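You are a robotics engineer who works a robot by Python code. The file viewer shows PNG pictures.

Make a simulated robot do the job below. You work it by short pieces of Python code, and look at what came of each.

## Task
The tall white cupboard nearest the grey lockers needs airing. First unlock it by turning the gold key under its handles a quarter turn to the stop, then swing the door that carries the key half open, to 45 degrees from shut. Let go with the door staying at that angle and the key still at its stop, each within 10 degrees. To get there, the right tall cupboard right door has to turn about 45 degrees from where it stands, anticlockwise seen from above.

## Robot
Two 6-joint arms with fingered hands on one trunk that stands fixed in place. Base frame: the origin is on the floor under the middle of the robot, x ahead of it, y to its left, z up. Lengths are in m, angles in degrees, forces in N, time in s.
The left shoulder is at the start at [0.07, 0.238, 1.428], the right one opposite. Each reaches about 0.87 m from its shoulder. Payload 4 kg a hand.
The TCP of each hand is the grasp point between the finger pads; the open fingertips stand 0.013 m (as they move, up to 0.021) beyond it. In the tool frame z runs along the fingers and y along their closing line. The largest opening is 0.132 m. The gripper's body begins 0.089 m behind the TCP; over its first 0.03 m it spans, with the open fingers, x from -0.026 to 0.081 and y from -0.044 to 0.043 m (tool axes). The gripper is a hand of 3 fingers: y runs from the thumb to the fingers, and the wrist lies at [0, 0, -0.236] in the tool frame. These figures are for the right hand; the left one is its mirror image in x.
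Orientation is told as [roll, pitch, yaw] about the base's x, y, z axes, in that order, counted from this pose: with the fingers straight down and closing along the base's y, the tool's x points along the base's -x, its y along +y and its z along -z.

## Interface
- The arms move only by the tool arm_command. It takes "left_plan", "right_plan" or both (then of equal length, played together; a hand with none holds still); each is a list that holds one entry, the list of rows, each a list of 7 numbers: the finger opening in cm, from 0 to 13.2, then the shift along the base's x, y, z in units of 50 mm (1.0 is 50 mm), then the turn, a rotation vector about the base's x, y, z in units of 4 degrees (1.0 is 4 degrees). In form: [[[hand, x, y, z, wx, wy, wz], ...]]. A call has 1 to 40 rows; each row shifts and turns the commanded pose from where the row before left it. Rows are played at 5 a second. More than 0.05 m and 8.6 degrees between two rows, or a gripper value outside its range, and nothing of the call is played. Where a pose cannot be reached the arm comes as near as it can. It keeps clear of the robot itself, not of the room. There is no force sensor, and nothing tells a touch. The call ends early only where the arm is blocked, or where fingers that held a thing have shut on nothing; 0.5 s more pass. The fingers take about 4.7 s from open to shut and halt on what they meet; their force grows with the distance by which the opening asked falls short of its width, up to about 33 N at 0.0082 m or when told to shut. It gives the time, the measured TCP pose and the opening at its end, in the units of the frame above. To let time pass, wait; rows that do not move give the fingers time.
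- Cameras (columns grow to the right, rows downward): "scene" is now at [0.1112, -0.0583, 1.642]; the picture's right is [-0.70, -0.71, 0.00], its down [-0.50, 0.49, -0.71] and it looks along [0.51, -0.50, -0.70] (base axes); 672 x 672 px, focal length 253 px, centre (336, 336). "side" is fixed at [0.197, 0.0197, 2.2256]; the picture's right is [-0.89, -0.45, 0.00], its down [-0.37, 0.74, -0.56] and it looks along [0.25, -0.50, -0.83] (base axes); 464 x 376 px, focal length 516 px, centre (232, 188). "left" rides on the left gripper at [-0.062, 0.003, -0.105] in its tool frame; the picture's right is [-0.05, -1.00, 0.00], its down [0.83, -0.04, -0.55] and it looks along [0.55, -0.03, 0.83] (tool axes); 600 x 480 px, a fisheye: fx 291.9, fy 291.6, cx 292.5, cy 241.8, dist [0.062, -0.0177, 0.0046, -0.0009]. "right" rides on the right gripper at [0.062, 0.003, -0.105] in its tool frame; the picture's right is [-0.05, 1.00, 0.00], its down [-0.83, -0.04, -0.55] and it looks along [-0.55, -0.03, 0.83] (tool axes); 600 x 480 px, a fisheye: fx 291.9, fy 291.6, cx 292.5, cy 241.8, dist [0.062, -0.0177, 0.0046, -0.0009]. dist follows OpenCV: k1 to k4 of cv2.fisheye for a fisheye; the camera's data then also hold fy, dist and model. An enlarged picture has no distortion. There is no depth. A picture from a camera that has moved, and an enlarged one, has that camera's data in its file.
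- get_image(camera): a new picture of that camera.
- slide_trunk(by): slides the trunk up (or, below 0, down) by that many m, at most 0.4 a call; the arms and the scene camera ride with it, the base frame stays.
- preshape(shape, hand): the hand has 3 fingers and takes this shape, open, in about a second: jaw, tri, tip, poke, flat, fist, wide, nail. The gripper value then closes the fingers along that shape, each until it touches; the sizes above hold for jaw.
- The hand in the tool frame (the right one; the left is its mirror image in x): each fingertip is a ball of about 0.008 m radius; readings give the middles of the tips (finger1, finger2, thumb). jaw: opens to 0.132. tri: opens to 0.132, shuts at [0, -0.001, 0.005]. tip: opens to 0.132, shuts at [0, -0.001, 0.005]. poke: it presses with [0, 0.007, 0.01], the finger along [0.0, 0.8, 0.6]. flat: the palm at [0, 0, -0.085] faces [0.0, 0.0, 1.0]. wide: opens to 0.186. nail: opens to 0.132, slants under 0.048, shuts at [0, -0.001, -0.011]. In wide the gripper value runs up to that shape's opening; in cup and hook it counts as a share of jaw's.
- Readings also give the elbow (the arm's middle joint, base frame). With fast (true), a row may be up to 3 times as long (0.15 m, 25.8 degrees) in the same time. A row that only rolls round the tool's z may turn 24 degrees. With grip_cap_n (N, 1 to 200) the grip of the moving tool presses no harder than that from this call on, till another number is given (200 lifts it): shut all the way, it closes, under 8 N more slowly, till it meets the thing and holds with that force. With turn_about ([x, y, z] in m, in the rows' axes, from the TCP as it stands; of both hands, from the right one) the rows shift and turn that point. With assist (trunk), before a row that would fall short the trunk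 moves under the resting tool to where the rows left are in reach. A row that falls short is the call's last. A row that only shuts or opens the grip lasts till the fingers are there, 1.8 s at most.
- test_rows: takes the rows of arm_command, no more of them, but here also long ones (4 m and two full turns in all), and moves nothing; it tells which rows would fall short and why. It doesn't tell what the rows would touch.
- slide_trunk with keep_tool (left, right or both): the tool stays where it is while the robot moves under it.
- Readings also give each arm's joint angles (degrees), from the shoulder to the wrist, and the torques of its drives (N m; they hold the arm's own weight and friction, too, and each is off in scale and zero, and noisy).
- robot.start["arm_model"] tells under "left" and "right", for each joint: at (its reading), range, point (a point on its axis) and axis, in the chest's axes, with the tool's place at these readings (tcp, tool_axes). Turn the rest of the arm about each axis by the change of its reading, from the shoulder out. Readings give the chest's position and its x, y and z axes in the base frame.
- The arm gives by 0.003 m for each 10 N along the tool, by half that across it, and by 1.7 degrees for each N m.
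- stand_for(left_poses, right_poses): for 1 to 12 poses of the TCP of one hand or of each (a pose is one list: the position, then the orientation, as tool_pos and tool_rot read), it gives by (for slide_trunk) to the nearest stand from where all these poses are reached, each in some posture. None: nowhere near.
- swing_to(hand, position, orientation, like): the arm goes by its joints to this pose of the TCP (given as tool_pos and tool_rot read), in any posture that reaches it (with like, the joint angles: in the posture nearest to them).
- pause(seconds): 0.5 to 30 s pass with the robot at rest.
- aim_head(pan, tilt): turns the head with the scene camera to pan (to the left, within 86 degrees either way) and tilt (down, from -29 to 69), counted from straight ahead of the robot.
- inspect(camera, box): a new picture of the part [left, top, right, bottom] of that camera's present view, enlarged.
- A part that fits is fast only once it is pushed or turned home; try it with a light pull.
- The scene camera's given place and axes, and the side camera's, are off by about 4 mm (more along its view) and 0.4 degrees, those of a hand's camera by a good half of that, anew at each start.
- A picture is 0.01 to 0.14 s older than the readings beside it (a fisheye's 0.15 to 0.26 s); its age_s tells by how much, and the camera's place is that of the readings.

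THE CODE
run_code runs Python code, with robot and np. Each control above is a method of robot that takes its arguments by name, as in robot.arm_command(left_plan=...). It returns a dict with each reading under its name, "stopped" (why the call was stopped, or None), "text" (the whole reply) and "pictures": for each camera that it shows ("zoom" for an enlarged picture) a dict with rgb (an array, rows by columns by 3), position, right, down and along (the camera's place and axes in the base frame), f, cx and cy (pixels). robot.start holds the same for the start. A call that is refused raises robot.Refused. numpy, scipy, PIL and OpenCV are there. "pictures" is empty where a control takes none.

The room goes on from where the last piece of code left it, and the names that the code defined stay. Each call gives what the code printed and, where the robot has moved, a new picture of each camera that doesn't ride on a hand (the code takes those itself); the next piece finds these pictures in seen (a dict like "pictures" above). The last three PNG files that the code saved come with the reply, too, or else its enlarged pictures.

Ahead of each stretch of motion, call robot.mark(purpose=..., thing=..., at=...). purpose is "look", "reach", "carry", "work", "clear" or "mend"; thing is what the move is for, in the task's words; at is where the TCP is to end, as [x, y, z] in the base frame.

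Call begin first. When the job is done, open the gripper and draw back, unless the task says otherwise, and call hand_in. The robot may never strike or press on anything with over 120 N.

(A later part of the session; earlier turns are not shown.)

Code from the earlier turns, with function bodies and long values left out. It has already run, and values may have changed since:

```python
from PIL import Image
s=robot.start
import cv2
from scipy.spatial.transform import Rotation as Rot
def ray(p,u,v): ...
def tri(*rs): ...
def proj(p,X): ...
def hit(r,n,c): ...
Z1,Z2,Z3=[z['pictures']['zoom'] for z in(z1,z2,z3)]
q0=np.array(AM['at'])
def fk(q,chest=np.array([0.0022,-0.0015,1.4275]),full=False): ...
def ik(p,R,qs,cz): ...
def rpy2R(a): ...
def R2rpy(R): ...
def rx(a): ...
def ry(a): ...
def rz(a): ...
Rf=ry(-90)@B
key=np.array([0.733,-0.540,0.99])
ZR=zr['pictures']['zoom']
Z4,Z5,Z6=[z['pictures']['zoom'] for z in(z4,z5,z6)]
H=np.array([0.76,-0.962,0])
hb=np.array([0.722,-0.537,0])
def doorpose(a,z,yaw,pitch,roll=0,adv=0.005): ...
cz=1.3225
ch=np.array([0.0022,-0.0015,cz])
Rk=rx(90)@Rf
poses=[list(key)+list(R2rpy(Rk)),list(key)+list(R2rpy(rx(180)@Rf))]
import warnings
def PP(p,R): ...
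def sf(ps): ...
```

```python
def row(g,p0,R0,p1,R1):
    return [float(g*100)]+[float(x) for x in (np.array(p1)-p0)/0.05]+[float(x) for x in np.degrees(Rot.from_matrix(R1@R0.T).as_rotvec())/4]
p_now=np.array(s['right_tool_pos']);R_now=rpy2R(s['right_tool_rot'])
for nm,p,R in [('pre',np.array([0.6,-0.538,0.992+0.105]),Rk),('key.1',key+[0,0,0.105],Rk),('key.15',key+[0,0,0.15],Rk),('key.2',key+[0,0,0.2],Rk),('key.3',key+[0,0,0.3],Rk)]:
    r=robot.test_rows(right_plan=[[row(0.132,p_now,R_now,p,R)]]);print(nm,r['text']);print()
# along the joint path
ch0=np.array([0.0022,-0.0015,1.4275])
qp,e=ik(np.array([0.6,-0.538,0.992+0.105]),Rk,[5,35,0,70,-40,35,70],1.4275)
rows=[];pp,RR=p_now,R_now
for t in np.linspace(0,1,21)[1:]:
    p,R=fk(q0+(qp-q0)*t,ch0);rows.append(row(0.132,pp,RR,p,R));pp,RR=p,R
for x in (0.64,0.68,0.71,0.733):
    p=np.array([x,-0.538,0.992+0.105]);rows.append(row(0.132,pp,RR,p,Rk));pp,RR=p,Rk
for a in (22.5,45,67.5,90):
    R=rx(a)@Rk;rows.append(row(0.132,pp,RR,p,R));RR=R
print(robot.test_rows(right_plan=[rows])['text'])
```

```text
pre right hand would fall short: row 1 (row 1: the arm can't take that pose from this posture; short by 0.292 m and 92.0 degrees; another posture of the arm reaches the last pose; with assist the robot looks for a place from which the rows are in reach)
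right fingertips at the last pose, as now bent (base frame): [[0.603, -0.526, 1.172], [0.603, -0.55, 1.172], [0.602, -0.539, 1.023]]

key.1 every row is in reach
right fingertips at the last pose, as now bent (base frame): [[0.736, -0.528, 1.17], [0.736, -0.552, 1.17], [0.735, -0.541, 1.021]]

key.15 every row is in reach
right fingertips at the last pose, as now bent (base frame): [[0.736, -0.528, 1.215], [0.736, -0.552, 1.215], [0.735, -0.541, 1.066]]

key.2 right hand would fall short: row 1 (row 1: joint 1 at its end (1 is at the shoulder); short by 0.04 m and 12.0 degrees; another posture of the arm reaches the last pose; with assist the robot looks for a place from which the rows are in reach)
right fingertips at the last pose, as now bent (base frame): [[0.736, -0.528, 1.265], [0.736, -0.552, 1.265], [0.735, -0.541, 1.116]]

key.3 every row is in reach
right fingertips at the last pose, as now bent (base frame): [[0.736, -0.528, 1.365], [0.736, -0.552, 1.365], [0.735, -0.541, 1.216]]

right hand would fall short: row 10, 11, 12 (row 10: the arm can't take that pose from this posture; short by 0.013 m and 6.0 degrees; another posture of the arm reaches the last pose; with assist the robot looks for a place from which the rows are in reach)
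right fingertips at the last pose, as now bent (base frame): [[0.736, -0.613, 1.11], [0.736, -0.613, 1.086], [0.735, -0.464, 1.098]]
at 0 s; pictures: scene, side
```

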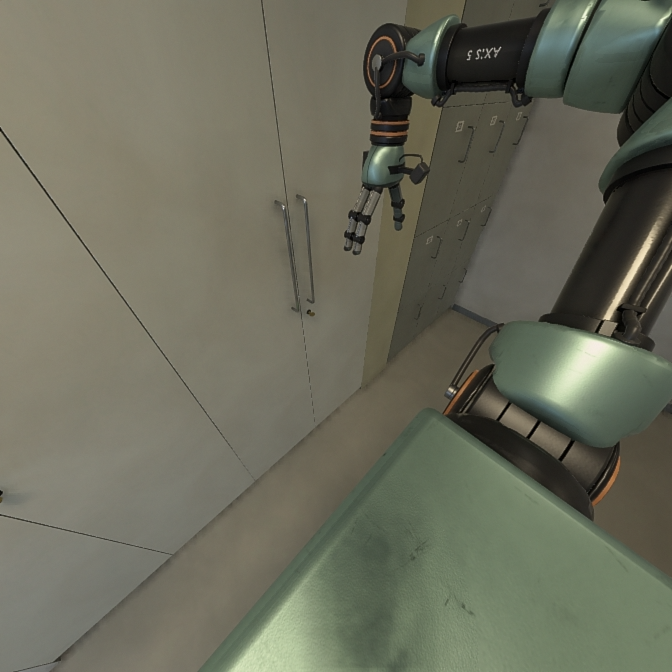

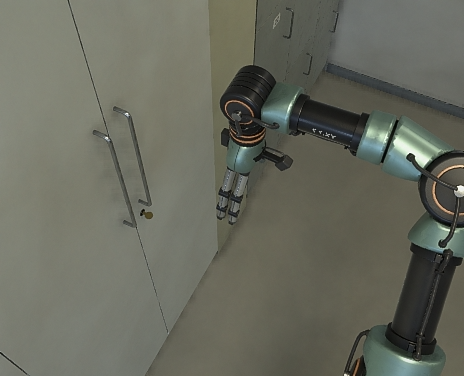

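```python
def mkrows(way,p,R):
    rows=[]
    for g,p1,R1 in way:
        rows.append(row(g,p,R,p1,R1));p,R=np.array(p1),R1
    return rows
for dz in (0.105,):
  for roll in (180,0):
    o=np.array([0,0,dz])
    way=[(0.03,key+o,Rk),(0.03,key+o,rx(roll)@Rf),(0.03,key+o-[0.06,0,0],rx(roll)@Rf)]
    p,R=doorpose(0,1.095,-15,15,roll,-0.05);way.append((0.03,p+o,R))
    for a in np.arange(0,49,3):
        p,R=doorpose(a,1.095,-15+a*0.7,15,roll);way.append((0.03,p+o,R))
    way.append((0.03,p+o-0.08*R[:,2],R))
    print(dz,roll,len(way),robot.test_rows(right_plan=[mkrows(way,p_now,R_now)])['text'])
```

```text
0.105 180 22 right hand would fall short: row 22 (row 22: the arm is stretched; short by 0.021 m and 0.0 degrees; the last pose is in reach with the trunk moved by -0.05 m; with assist the robot looks for a place from which the rows are in reach)
right fingertips at the last pose, as now bent (base frame): [[0.373, -0.799, 1.195], [0.379, -0.797, 1.172], [0.328, -0.657, 1.183]]
0.105 0 22 right hand would fall short: row 22 (row 22: the arm is stretched; short by 0.021 m and 0.0 degrees; the last pose is in reach with the trunk moved by -0.05 m; with assist the robot looks for a place from which the rows are in reach)
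right fingertips at the last pose, as now bent (base frame): [[0.332, -0.657, 1.171], [0.326, -0.659, 1.194], [0.376, -0.799, 1.183]]
at 0 s; pictures: scene, side
```

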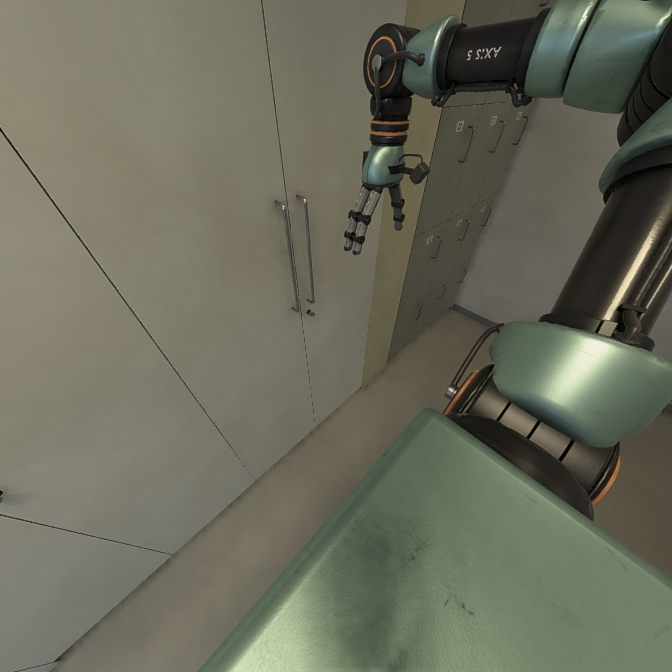

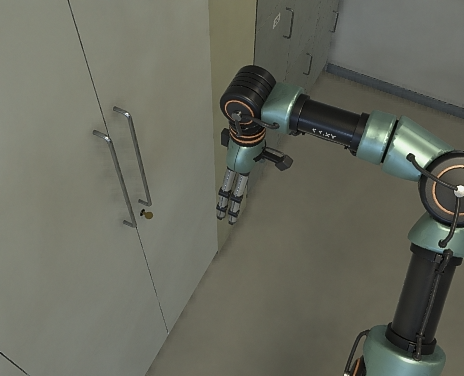

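```python
def show(r):
    for k in ('stopped','time_s','right_tool_pos','right_tool_rot','right_grip_width','right_fingertips','right_joint angles','right_joint torques','chest position'): print(k,r.get(k))
robot.mark(purpose='reach',thing='gold key',at=[0.731,-0.538,0.992])
r=robot.slide_trunk(by=-0.105);show(r)
pre=np.array([0.60,-0.538,0.992])
qp,e=ik(pre,Rk,[-7,45,0,77,16,18,30],r['chest position'][2]);print(qp,e)
r=robot.swing_to(hand='right',position=[float(x) for x in pre],orientation=[90.,0.,-90.],like=[float(x) for x in qp]);show(r)
g=robot.get_image(camera='right');G1=g['pictures']['right'];Image.fromarray(G1['rgb']).save('r1.png')
def zoomat(cam,pic,X,half,name=None):
    u,v=proj(pic,X)
    z=robot.inspect(camera=cam,box=[int(u-half),int(v-half),int(u+half),int(v+half)])['pictures']['zoom']
    if name: Image.fromarray(z['rgb']).save(name)
    return z
K1=zoomat('right',G1,[0.742,-0.538,0.992],50,'k1.png')
```

```text
stopped None
time_s 1.8
right_tool_pos [0.4188, -0.4797, 1.3233]
right_tool_rot [0.0, 0.1, -0.1]
right_grip_width 0.1319
right_fingertips [[0.0123, 0.0742, 0.0052], [-0.0129, 0.0746, 0.0044], [0.0, -0.0747, 0.0035]]
right_joint angles [0.1, 134.4, 0.0, 92.3, -45.5, 88.4, 91.7]
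right_joint torques [5.1, 8.14, -0.6, -3.8, -0.12, -0.05, 0.03]
chest position [0.0028, 0.0002, 1.3219]
[-7.0136 45.6079  0.     77.4077 16.0995 18.125  30.0622] 1.9095822532387611e-10
stopped None
time_s 6.6
right_tool_pos [0.5994, -0.5389, 0.9926]
right_tool_rot [90.1, 0.1, -90.0]
right_grip_width 0.1319
right_fingertips [[0.0123, 0.0742, 0.0052], [-0.0129, 0.0746, 0.0044], [0.0, -0.0747, 0.0035]]
right_joint angles [-7.4, 46.1, 0.0, 77.7, 17.5, 18.4, 29.2]
right_joint torques [4.91, 9.85, -0.45, 3.09, -0.01, 0.84, -0.07]
chest position [0.0024, -0.0008, 1.3209]
at 7 s; pictures: scene, side, r1.png, k1.png
```

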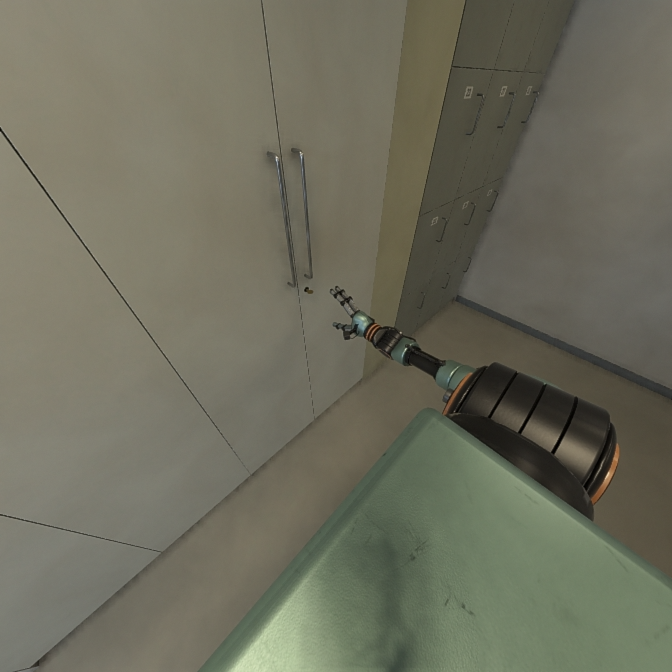

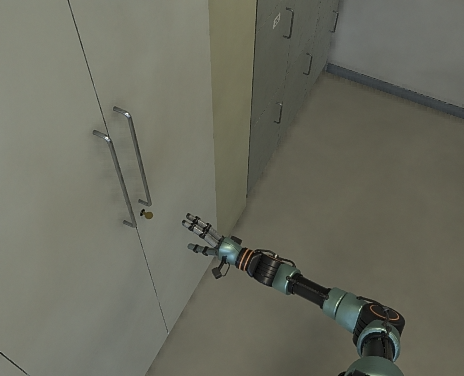

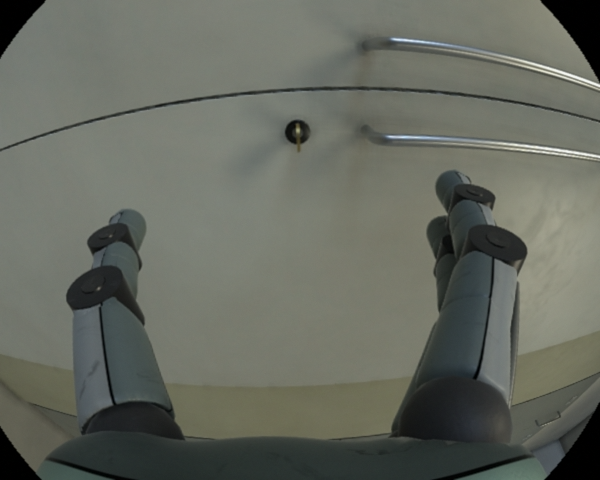

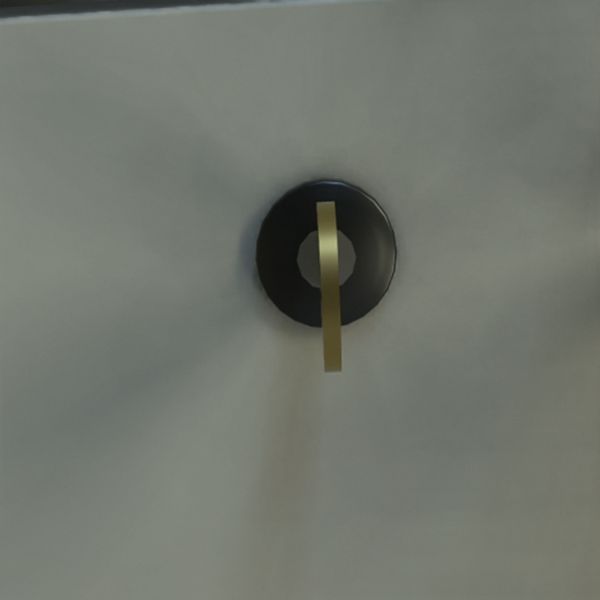

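```python
print({k:v for k,v in K1.items() if k!='rgb'})
ra=ray(K1,325.5,202);rb=ray(K1,333.5,371.5)
d=(ra[1]+rb[1]);d/=np.linalg.norm(d);rbow=(ra[0],d)
bow,res=tri(rbow,ray(ZR,230.5,214.5));print('bow',bow,res)
print('diam',np.arccos(ra[1]@rb[1])*np.linalg.norm(bow-ra[0]))
print('ends',hit(ra,[1,0,0],bow[0]),hit(rb,[1,0,0],bow[0]))
print('lock',*tri(ray(K1,326.5,255),ray(ZR,236,269)))
print('bow all',*tri(rbow,rbow,rbow,ray(ZR,230.5,214.5),ray(Z3,257,222),ray(Z4,332,363)))
Hd=zoomat('right',G1,[0.735,-0.52,1.07],80,'k2.png')
```

```text
{'position': array([ 0.4943, -0.4743,  0.9948]), 'right': array([-0.0003, -0.0528,  0.9986]), 'down': array([-0.5535, -0.8318, -0.0442]), 'along': array([ 0.8329, -0.5526, -0.0289]), 'f': 1550.8, 'cx': 297.1, 'cy': 861.0, 'age_s': 0.168}
bow [ 0.7297 -0.5336  0.9965] [0.003285882705642271, 0.0032858827056423054]
diam 0.023354120318301273
ends [ 0.7297 -0.5184  0.9966] [ 0.7297 -0.5423  0.9968]
lock [ 0.7502 -0.5336  0.9964] [0.0034301312244249434, 0.0034301312244248835]
bow all [ 0.7318 -0.5335  0.997 ] [0.00268544976219792, 0.00268544976219792, 0.00268544976219792, 0.004371431244294849, 0.003491711445917108, 0.004217574754105635]
at 7 s; pictures: k2.png
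```

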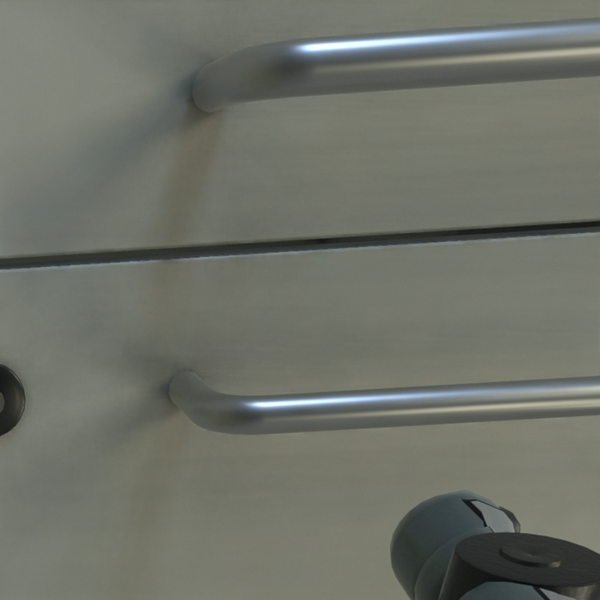

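```python
from scipy.spatial.transform import Slerp
cur={'p':pre.copy(),'R':Rk.copy(),'g':0.132}
def seg(p1,R1,g1,n,start=None,ease=True,gn=None):
    g0,p0,R0=start if start is not None else (cur['g'],cur['p'],cur['R'])
    rv=Rot.from_matrix(R1@R0.T).as_rotvec();out=[]
    for i in range(1,n+1):
        t=i/n;u=(0.5-0.5*np.cos(np.pi*t))*0.6+0.4*t if ease else t
        out.append((g0+(g1-g0)*min(1,i/(gn or n)),p0+(np.array(p1)-p0)*u,Rot.from_rotvec(rv*u).as_matrix()@R0))
    return out
def play(way,test=False,**kw):
    rows=mkrows(way,cur['p'],cur['R'])
    if test:
        t=robot.test_rows(right_plan=[rows])['text'];print(t);return t
    r=robot.arm_command(right_plan=[rows],**kw)
    cur['g'],cur['p'],cur['R']=way[-1][0],np.array(way[-1][1]),way[-1][2]
    show(r)
    if r['stopped']: print(r['text'])
    return r
way=seg([0.69,-0.533,0.996],Rk,0.03,18,gn=16)
t=play(way,test=True)
if 'every row' in t:
    r=play(way)
    G2=robot.get_image(camera='right')['pictures']['right'];Image.fromarray(G2['rgb']).save('r2.png')
    K2=zoomat('right',G2,[0.715,-0.533,0.996],100,'k3.png')
    K2b=zoomat('right',G2,[0.735,-0.533,0.996],50,'k4.png')
```

```text
every row is in reach
right fingertips at the last pose, as now bent (base frame): [[0.695, -0.521, 1.07], [0.695, -0.545, 1.07], [0.694, -0.533, 0.921]]
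stopped None
time_s 10.7
right_tool_pos [0.6915, -0.5342, 0.9957]
right_tool_rot [90.1, 0.1, -89.9]
right_grip_width 0.0293
right_fingertips [[0.0121, 0.0217, 0.0045], [-0.0127, 0.0226, 0.0048], [0.0004, -0.0221, 0.003]]
right_joint angles [14.8, 35.6, 0.0, 59.3, -24.7, 20.6, 58.1]
right_joint torques [7.44, 8.25, -0.7, 4.34, 0.14, 0.41, 0.0]
chest position [0.0029, 0.0001, 1.3196]
at 11 s; pictures: scene, side, r2.png, k3.png, k4.png
```

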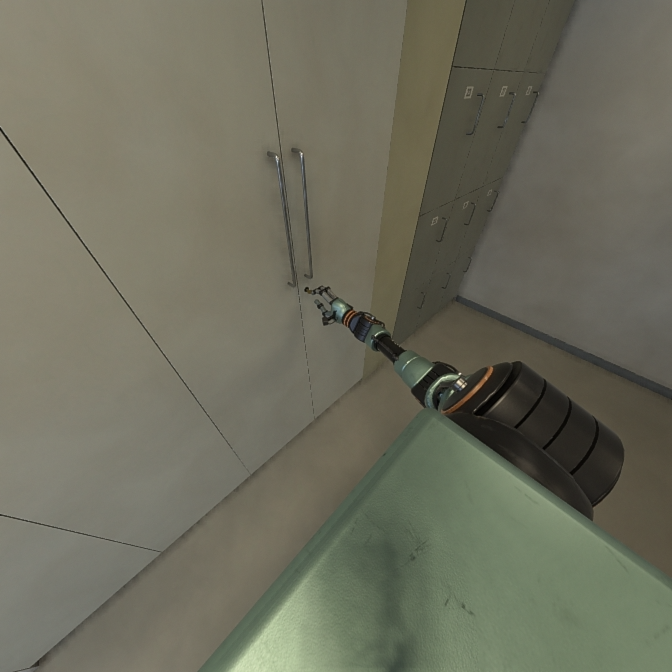

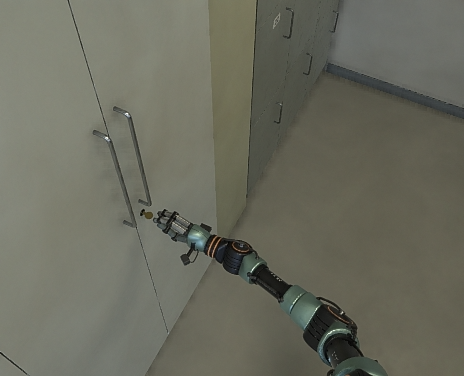

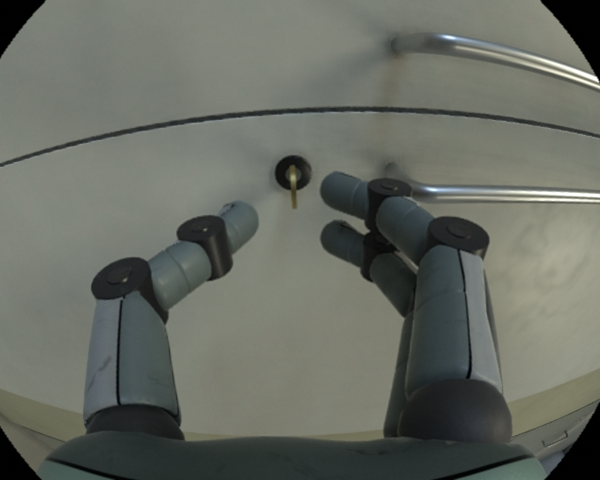

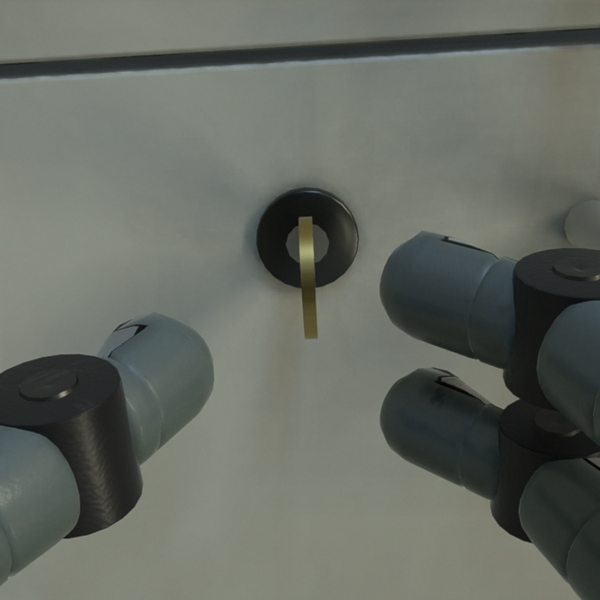

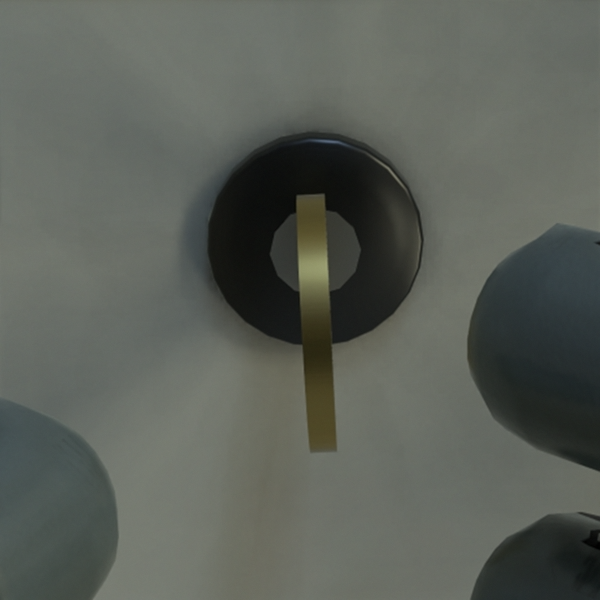

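```python
ra2=ray(K2b,310.5,194.5);rb2=ray(K2b,323.5,451.5)
d=(ra2[1]+rb2[1]);d/=np.linalg.norm(d);rbow2=(ra2[0],d)
bow,res=tri(rbow,rbow2);print('bow',bow,res)
a1=np.arccos(ra[1]@rb[1]);a2=np.arccos(ra2[1]@rb2[1])
print('diam',2*np.sin(a1/2)*np.linalg.norm(bow-ra[0]),2*np.sin(a2/2)*np.linalg.norm(bow-ra2[0]))
for D in (0.023,0.024,0.025): print(D,rbow[0]+rbow[1]*D/2/np.sin(a1/2),rbow2[0]+rbow2[1]*D/2/np.sin(a2/2))
print('ends',hit(ra2,[1,0,0],bow[0]),hit(rb2,[1,0,0],bow[0]))
print('lock',*tri(ray(K1,326.5,254),ray(K2b,316,238.5)))
print('plug',*tri(ray(K1,326.5,259),ray(K2b,316,250.5)))
pt=np.array(r['right_tool_pos']);Rt=rpy2R(r['right_tool_rot'])
tips=[pt+Rt@np.array(t) for t in r['right_fingertips']]
def overlay(Z,pts,rad,name,sc=1):
    im=cv2.resize(Z['rgb'].copy(),None,fx=sc,fy=sc,interpolation=cv2.INTER_CUBIC)
    for X,rr in zip(pts,rad):
        u,v=proj(Z,X)*sc;dd=(np.array(X)-Z['position'])@Z['along']
        cv2.circle(im,(int(u),int(v)),max(1,int(sc*Z['f']*rr/dd)),(255,0,0),1);cv2.circle(im,(int(u),int(v)),2,(255,0,0),-1)
    Image.fromarray(im).save(name)
overlay(K2,tips+[bow],[.008]*3+[.012],'o1.png')
SD=zoomat('side',seen['side'],[0.71,-0.533,1.0],28);overlay(SD,tips+[bow],[.008]*3+[.012],'o2.png',2)
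SC=zoomat('scene',seen['scene'],[0.71,-0.533,1.0],24);overlay(SC,tips+[bow],[.008]*3+[.012],'o3.png')
```

```text
bow [ 0.7209 -0.5282  0.9971] [0.0004495967348958572, 0.00044959673489607593]
diam 0.022406455236265794 0.02192550875551707
0.023 [ 0.7269 -0.5296  0.9967] [ 0.7276 -0.5311  0.9974]
0.024 [ 0.7371 -0.532   0.9968] [ 0.7337 -0.5337  0.9973]
0.025 [ 0.7472 -0.5344  0.9968] [ 0.7399 -0.5363  0.9973]
ends [ 0.7209 -0.5167  0.9975] [ 0.7209 -0.5406  0.9975]
lock [ 0.7423 -0.5282  0.9971] [0.000522638772089005, 0.000522638772089053]
plug [ 0.7391 -0.5283  0.997 ] [0.0005368386781806615, 0.0005368386781807158]
at 11 s; pictures: o1.png, o2.png, o3.png
```

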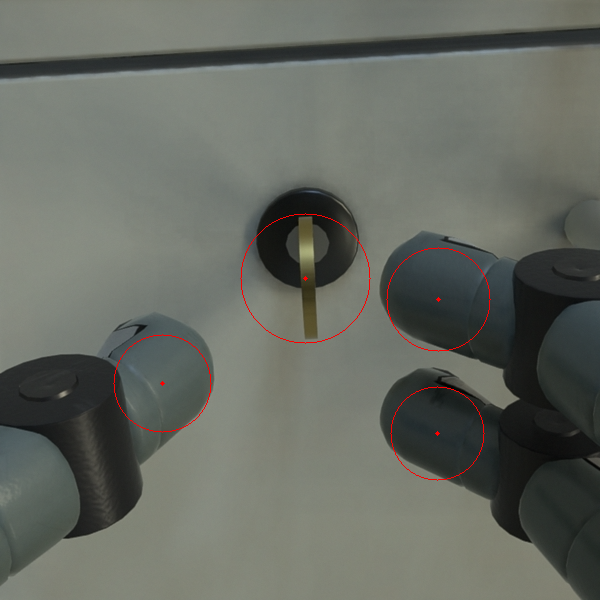

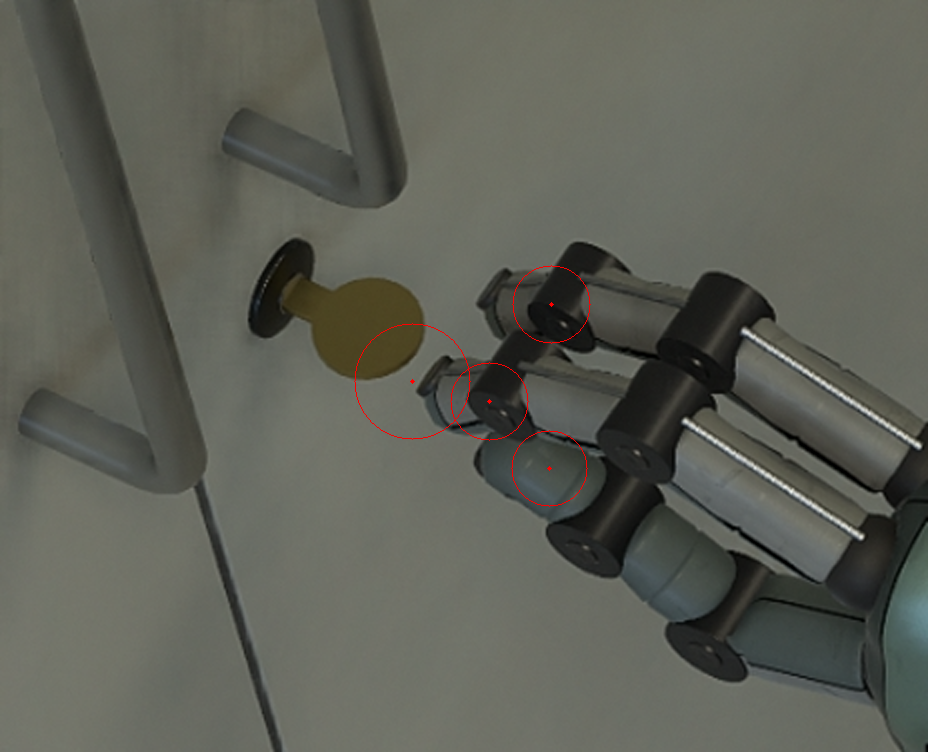

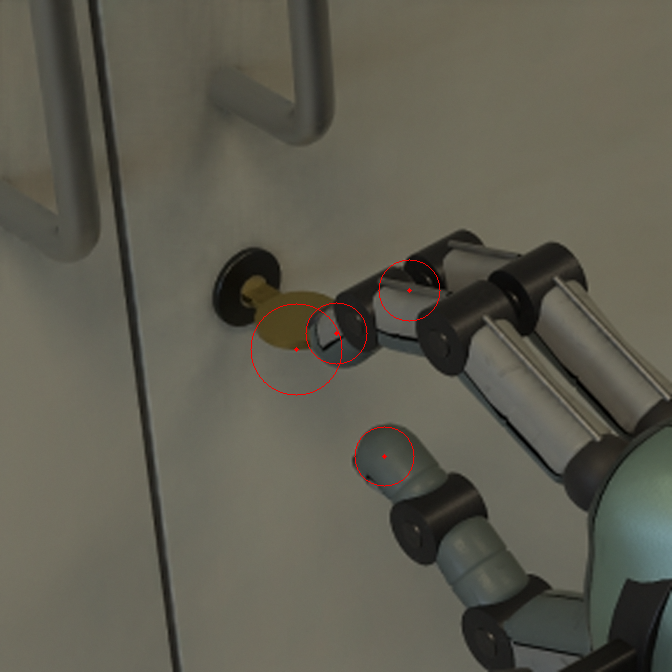

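```python
rs=ray(SD,398/2,335/2)
print('side corr',hit(rs,[0,0,1],0.9972))
rc=ray(SC,296+0,320-1)
print('scene corr',hit(rc,[0,0,1],0.9972))
off=np.array(K2['down'])*17/K2['f']*0.125+np.array(K2['right'])*3/K2['f']*0.125;print(off)
rh=(rbow2[0]+off,rbow2[1])
print('hand corr',[hit(rh,[1,0,0],x) for x in (0.722,0.725,0.728,0.731)])
print(tri(rs,rh),tri(rs,rh,rc))
print('diam side',112/2/SD['f']*((np.array([0.727,-0.533,0.997])-SD['position'])@SD['along']), 'hand0',76.5/ZR['f']*((np.array([0.727,-0.533,0.997])-ZR['position'])@ZR['along']))
print('lock side',hit(ray(SD,(283+30)/2,(289+7)/2),[0,0,1],0.9972))
```

```text
side corr [ 0.7293 -0.5363  0.9972]
scene corr [ 0.7313 -0.5369  0.9972]
[-0.0015 -0.0023  0.0004]
hand corr [array([ 0.722 , -0.5316,  0.9978]), array([ 0.725 , -0.5329,  0.9978]), array([ 0.728 , -0.5342,  0.9978]), array([ 0.731 , -0.5354,  0.9977])]
(array([ 0.7292, -0.5353,  0.9979]), [0.0006377379612044304, 0.000637737961204488]) (array([ 0.7294, -0.5355,  0.9982]), [0.0006230037959299013, 0.0007879717330173993, 0.0005494071239679167])
diam side 0.023060507574752746 hand0 0.023117382582938394
lock side [ 0.75   -0.5364  0.9972]
at 11 s; pictures: none, as the robot has not moved
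```

```python
robot.mark(purpose='reach',thing='gold key',at=[0.724,-0.535,0.998])
way=seg([0.723,-0.5337,0.9978],Rk,0.016,6)
r=play(way)
def look(tag,X=None,side=True):
    global G,KZ,SD,SC
    pt=np.array(r['right_tool_pos']);X=pt+[0.005,0,0] if X is None else X
    G=robot.get_image(camera='right')['pictures']['right']
    KZ=zoomat('right',G,X,80,tag+'a.png')
    sd=robot.get_image(camera='side')['pictures']['side'];sc=robot.get_image(camera='scene')['pictures']['scene']
    SD=zoomat('side',sd,X,28);Image.fromarray(cv2.resize(SD['rgb'],None,fx=2,fy=2,interpolation=cv2.INTER_CUBIC)).save(tag+'b.png')
    SC=zoomat('scene',sc,X,24,tag+'c.png')
look('g1')
```

```text
stopped None
time_s 12.4
right_tool_pos [0.7231, -0.5342, 0.9983]
right_tool_rot [90.1, 0.1, -89.9]
right_grip_width 0.0154
right_fingertips [[0.0114, 0.0152, 0.0061], [-0.012, 0.015, 0.0054], [-0.0004, -0.0163, 0.0038]]
right_joint angles [23.7, 32.7, 0.0, 49.4, -31.9, 24.0, 60.2]
right_joint torques [8.85, 7.23, -0.67, 4.14, 0.1, 0.54, 0.03]
chest position [0.003, 0.0001, 1.3196]
at 12 s; pictures: scene, side, g1a.png, g1b.png, g1c.png
```

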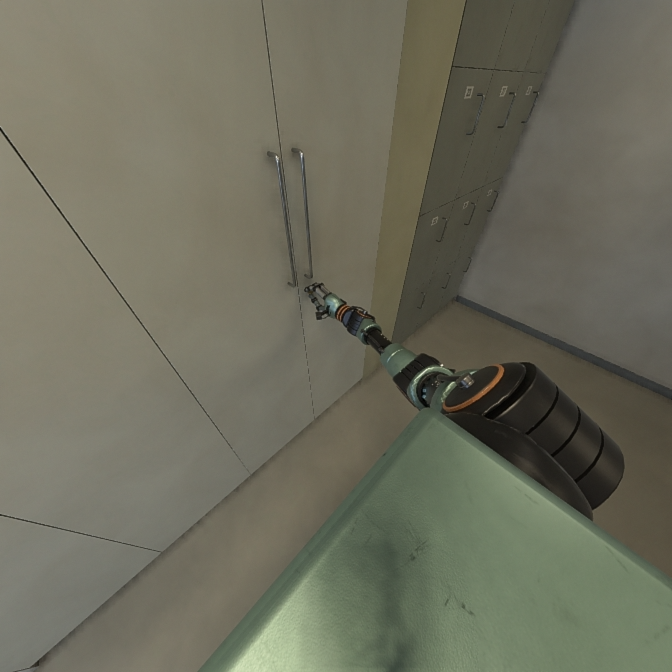

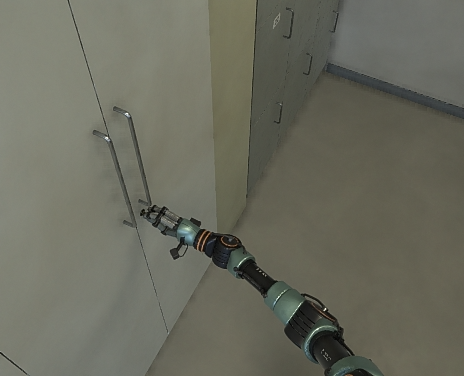

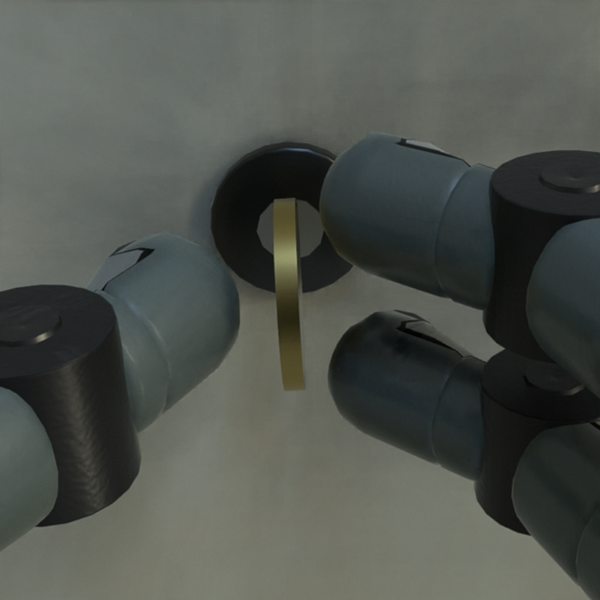

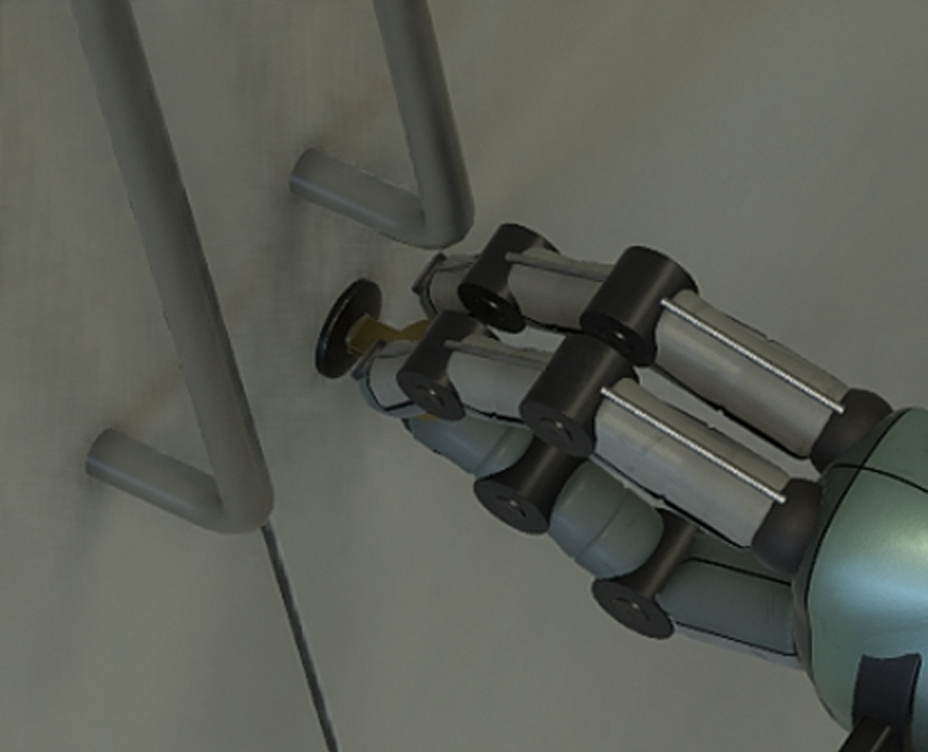

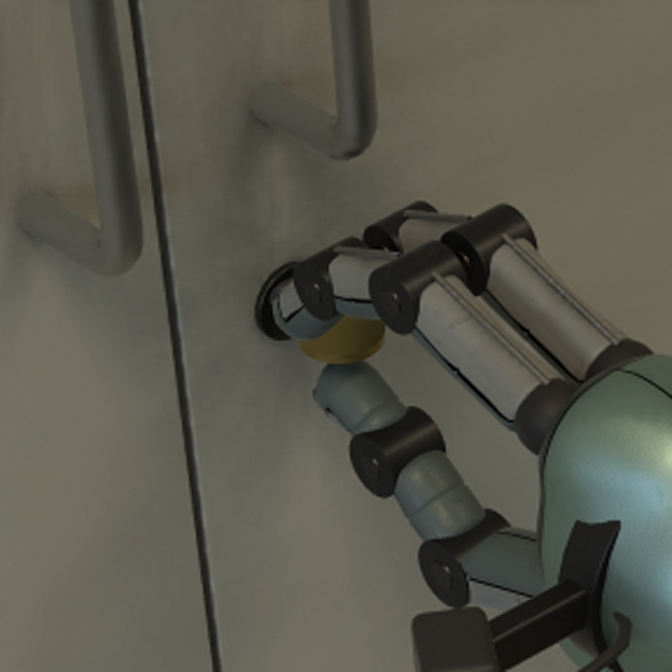

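```python
pk=np.array([0.723,-0.5341,0.9982])
r=play([(0.0,pk,Rk),(0.0,pk,Rk),(0.0,pk,Rk)],grip_cap_n=16)
G=robot.get_image(camera='right')['pictures']['right'];KZ0=zoomat('right',G,pk+[0.005,0,0],80)
robot.mark(purpose='work',thing='gold key',at=[float(x) for x in pk])
r=play([(0.0,pk,rx(a)@Rk) for a in (4,8,12)])
G=robot.get_image(camera='right')['pictures']['right'];KZ=zoomat('right',G,pk+[0.005,0,0],80)
Image.fromarray(KZ0['rgb']).save('t0.png');Image.fromarray(KZ['rgb']).save('t1.png');Image.fromarray(G['rgb']).save('t2.png')
```

```text
stopped None
time_s 14.6
right_tool_pos [0.723, -0.5344, 0.9984]
right_tool_rot [90.1, 0.1, -89.9]
right_grip_width 0.0
right_fingertips [[0.0118, 0.0083, 0.0047], [-0.0119, 0.0081, 0.0049], [0.0007, -0.0058, 0.0031]]
right_joint angles [23.7, 32.8, 0.0, 49.3, -31.9, 24.1, 60.2]
right_joint torques [8.01, 8.89, -0.72, 3.99, 0.24, 0.03, -0.08]
chest position [0.0033, 0.0006, 1.3196]
stopped None
time_s 15.6
right_tool_pos [0.7226, -0.5343, 0.9984]
right_tool_rot [89.9, 11.9, -89.9]
right_grip_width 0.0
right_fingertips [[0.0116, 0.0064, 0.0047], [-0.0118, 0.01, 0.0049], [0.0005, -0.0061, 0.0036]]
right_joint angles [23.5, 32.9, 0.0, 49.8, -33.0, 23.7, 73.3]
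right_joint torques [8.25, 8.7, -0.22, 3.54, 0.18, -0.14, 0.13]
chest position [0.0031, 0.0006, 1.3196]
at 16 s; pictures: scene, side, t0.png, t1.png, t2.png
```

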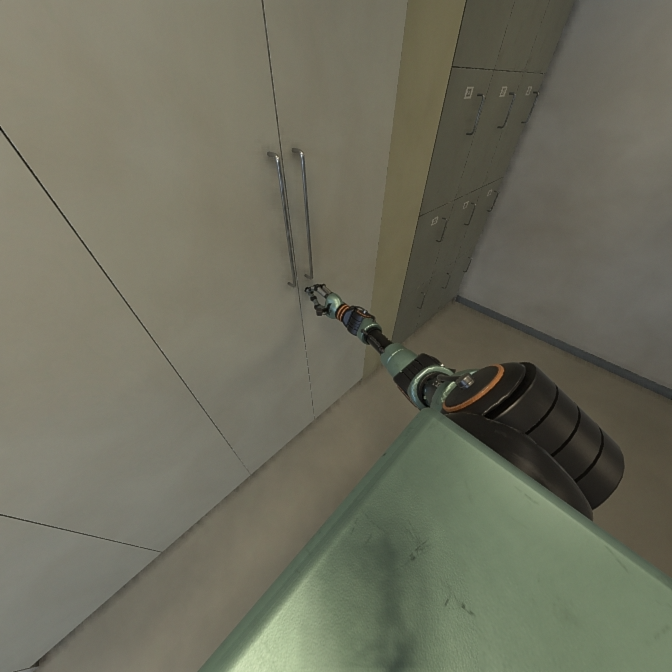

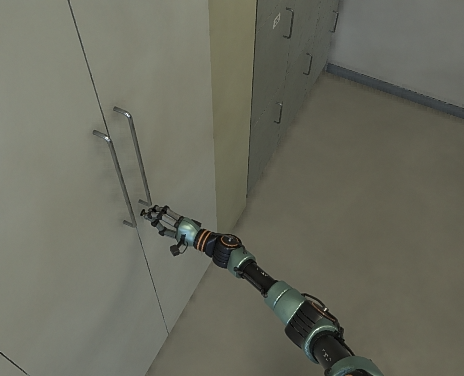

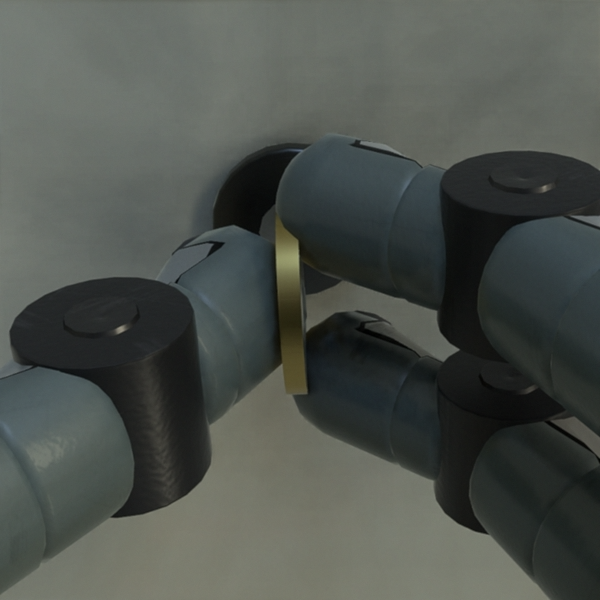

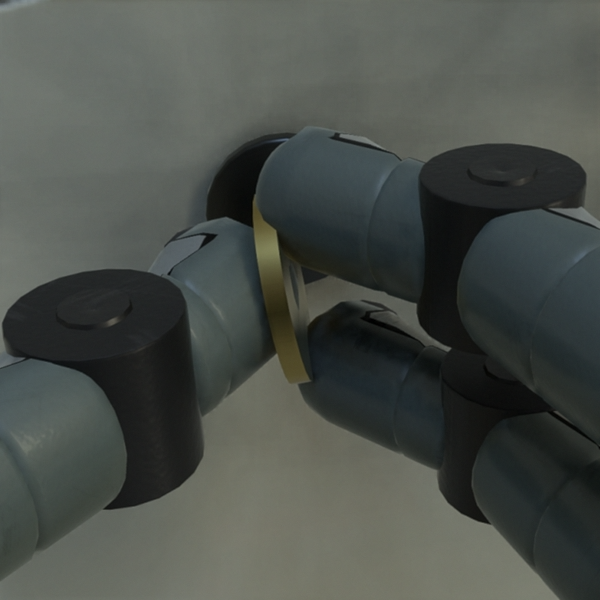

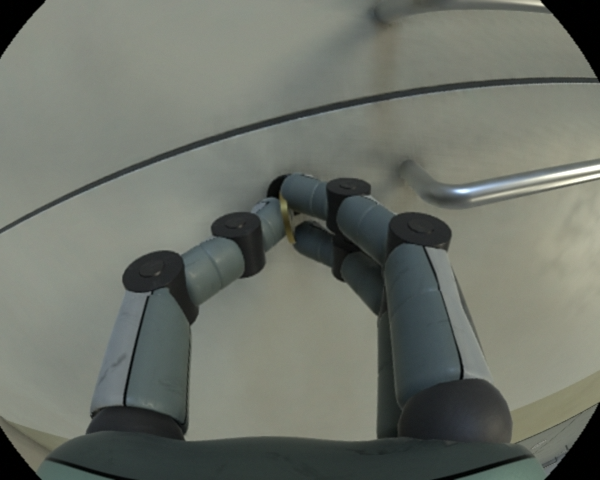

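```python
def keyangle(Z,uvA,uvB):
    # chord between the two silhouette ends is perpendicular to the view ray
    o,a=ray(Z,*uvA);o,b=ray(Z,*uvB)
    c=a-b
    return np.degrees(np.arctan2(c[2],c[1]))
print('free',keyangle(K2b,(310.5,194.5),(323.5,451.5)))
print('gripped',keyangle(KZ0,(286.5,205),(297,393)))
print('after 12',keyangle(KZ,(262,195),(299,382)))
def bowoverlay(Z,c,angs,name):
    im=cv2.resize(Z['rgb'].copy(),None,fx=2,fy=2,interpolation=cv2.INTER_CUBIC)
    for a,col in zip(angs,[(255,0,0),(0,255,0),(0,120,255)]):
        for w in (-0.00125,0.00125):
            pts=np.array([proj(Z,c+rx(a)@np.array([0.0115*np.cos(t),0.0115*np.sin(t),w]))*2 for t in np.linspace(0,2*np.pi,60)])
            cv2.polylines(im,[pts.astype(np.int32)],True,col,1)
    u,v=(proj(Z,c)*2).astype(int)
    Image.fromarray(im[max(0,v-300):v+300,max(0,u-300):u+300]).save(name)
c=hit(ray(KZ,280,287),[1,0,0],0.7285);print(c)
bowoverlay(KZ,c,[0,4],'b1.png')
```

```text
free -0.18131941629300252
gripped -0.5695235134478941
after 12 2.0091476451018484
[ 0.7285 -0.5308  0.9964]
at 16 s; pictures: b1.png
```

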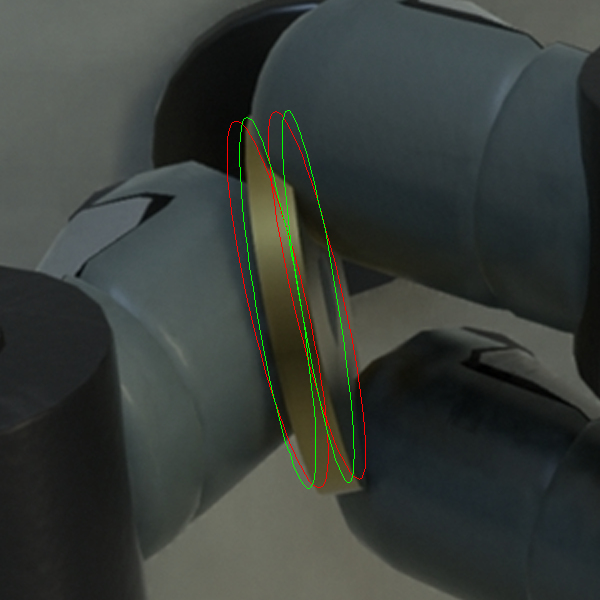

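```python
r=play([(0.0,pk,rx(a)@Rk) for a in (16,20)])
G=robot.get_image(camera='right')['pictures']['right'];KZ=zoomat('right',G,pk+[0.005,0,0],80,'t3.png')
```

```text
stopped None
time_s 16.3
right_tool_pos [0.7231, -0.5343, 0.9983]
right_tool_rot [90.2, 19.9, -89.7]
right_grip_width 0.0
right_fingertips [[0.0116, 0.0064, 0.0047], [-0.0118, 0.01, 0.0049], [0.0005, -0.0061, 0.0036]]
right_joint angles [23.9, 32.8, 0.0, 48.8, -32.2, 24.4, 80.2]
right_joint torques [8.07, 8.69, -0.89, 2.66, 0.18, -0.32, 0.1]
chest position [0.0025, 0.0, 1.3202]
at 16 s; pictures: scene, side, t3.png
```

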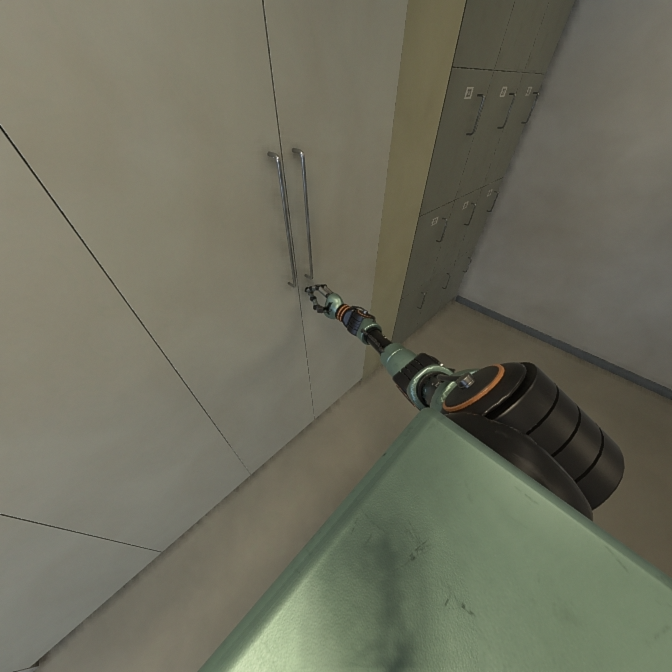

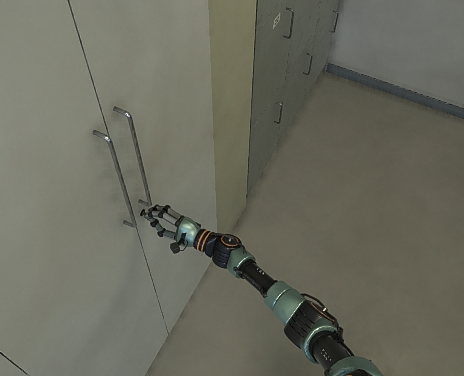

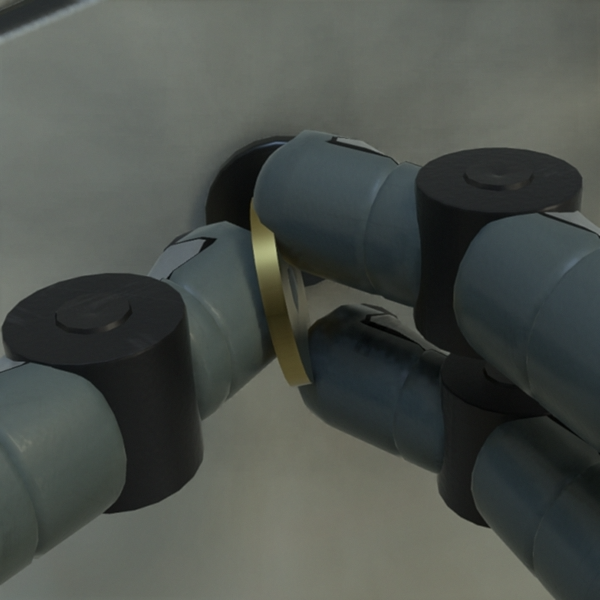

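```python
print('after 20',keyangle(KZ,(259,200),(300,385)))
way=[(0.0,pk,rx(a)@Rk) for a in (26,34,42,50,58,66,74,82,89,95,100,104)]
t=play(way,test=True)
if 'every row' in t:
    r=play(way);look('g2')
```

```text
after 20 8.643060595937127
every row is in reach
right fingertips at the last pose, as now bent (base frame): [[0.728, -0.543, 1.008], [0.728, -0.541, 0.984], [0.727, -0.528, 1.0]]
stopped None
time_s 19.1
right_tool_pos [0.723, -0.5327, 0.9998]
right_tool_rot [-90.4, 76.2, 89.5]
right_grip_width 0.0
right_fingertips [[0.0119, 0.0047, 0.0042], [-0.0118, 0.01, 0.0049], [-0.0003, -0.0067, 0.004]]
right_joint angles [23.6, 32.7, 0.0, 49.7, -32.2, 23.6, 164.4]
right_joint torques [8.16, 8.96, -0.77, 2.96, 0.15, -0.28, 0.12]
chest position [0.0024, -0.0002, 1.3202]
at 19 s; pictures: scene, side, g2a.png, g2b.png, g2c.png
```

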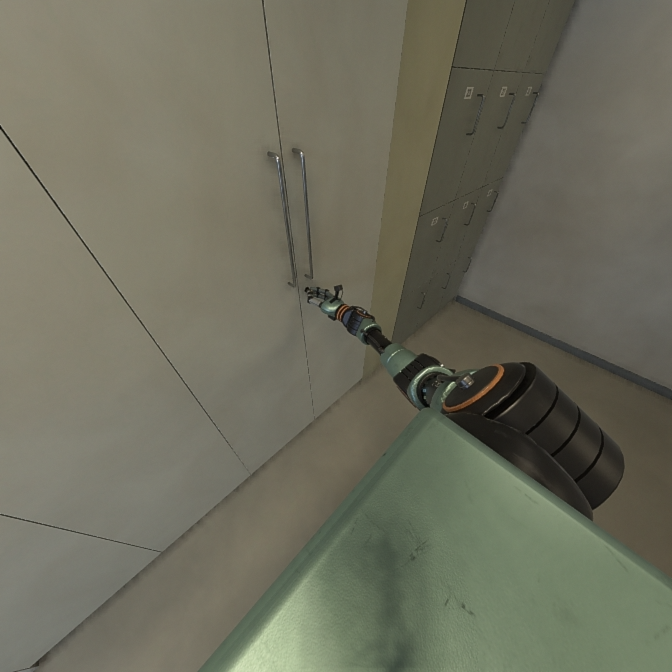

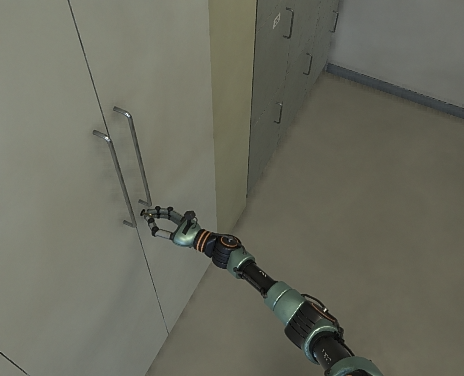

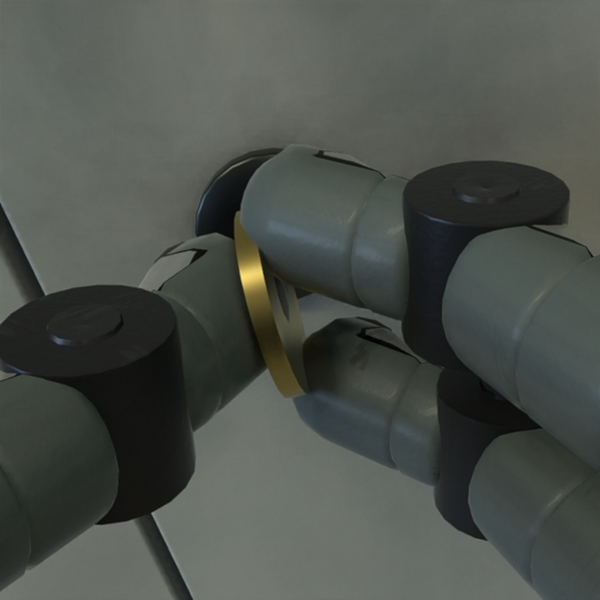

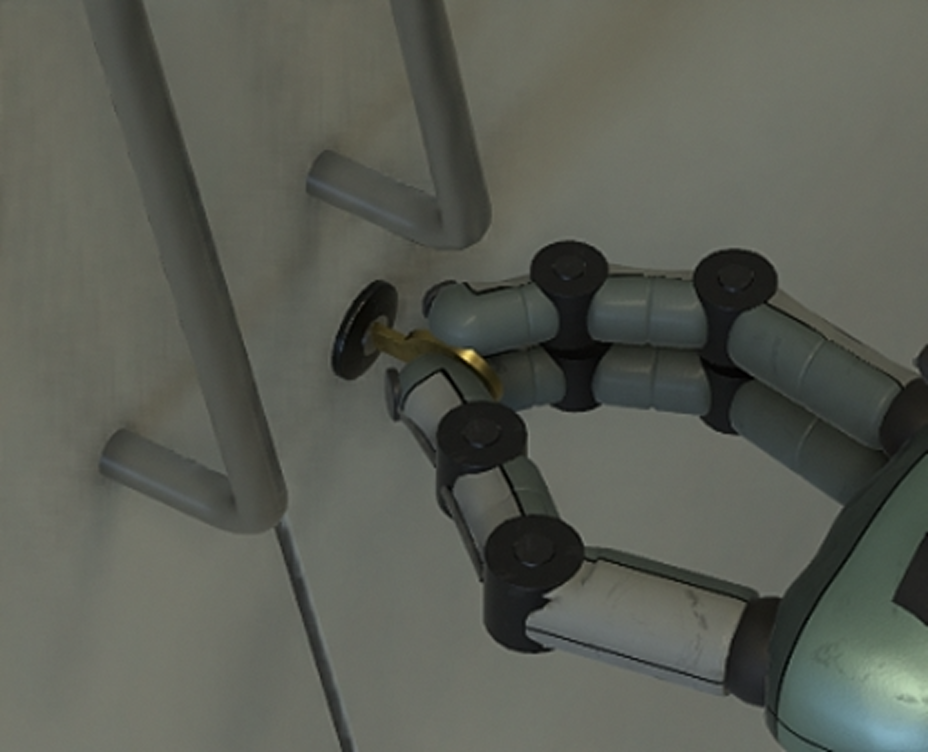

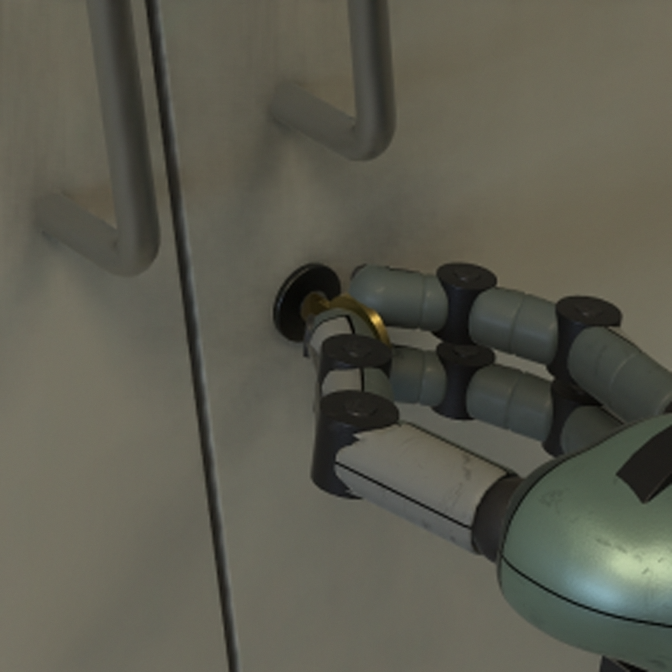

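```python
print('key angle',keyangle(KZ,(243,211),(295,396)))
G3=G;Image.fromarray(G3['rgb']).save('r3.png')
HZ=zoomat('right',G3,[0.72,-0.535,1.07],70,'hz.png')
```

```text
key angle 89.21106267561309
Traceback (most recent call last):
  File "code21", line 4, in <module>
    HZ=zoomat('right',G3,[0.72,-0.535,1.07],70,'hz.png')
  File "code11", line 12, in zoomat
    z=robot.inspect(camera=cam,box=[int(u-half),int(v-half),int(u+half),int(v+half)])['pictures']['zoom']
      ~~~~~~~~~~~~~^^^^^^^^^^^^^^^^^^^^^^^^^^^^^^^^^^^^^^^^^^^^^^^^^^^^^^^^^^^^^^^^^^
Refused: -19 is not a number from 0 to 480
at 19 s; pictures: r3.png
```

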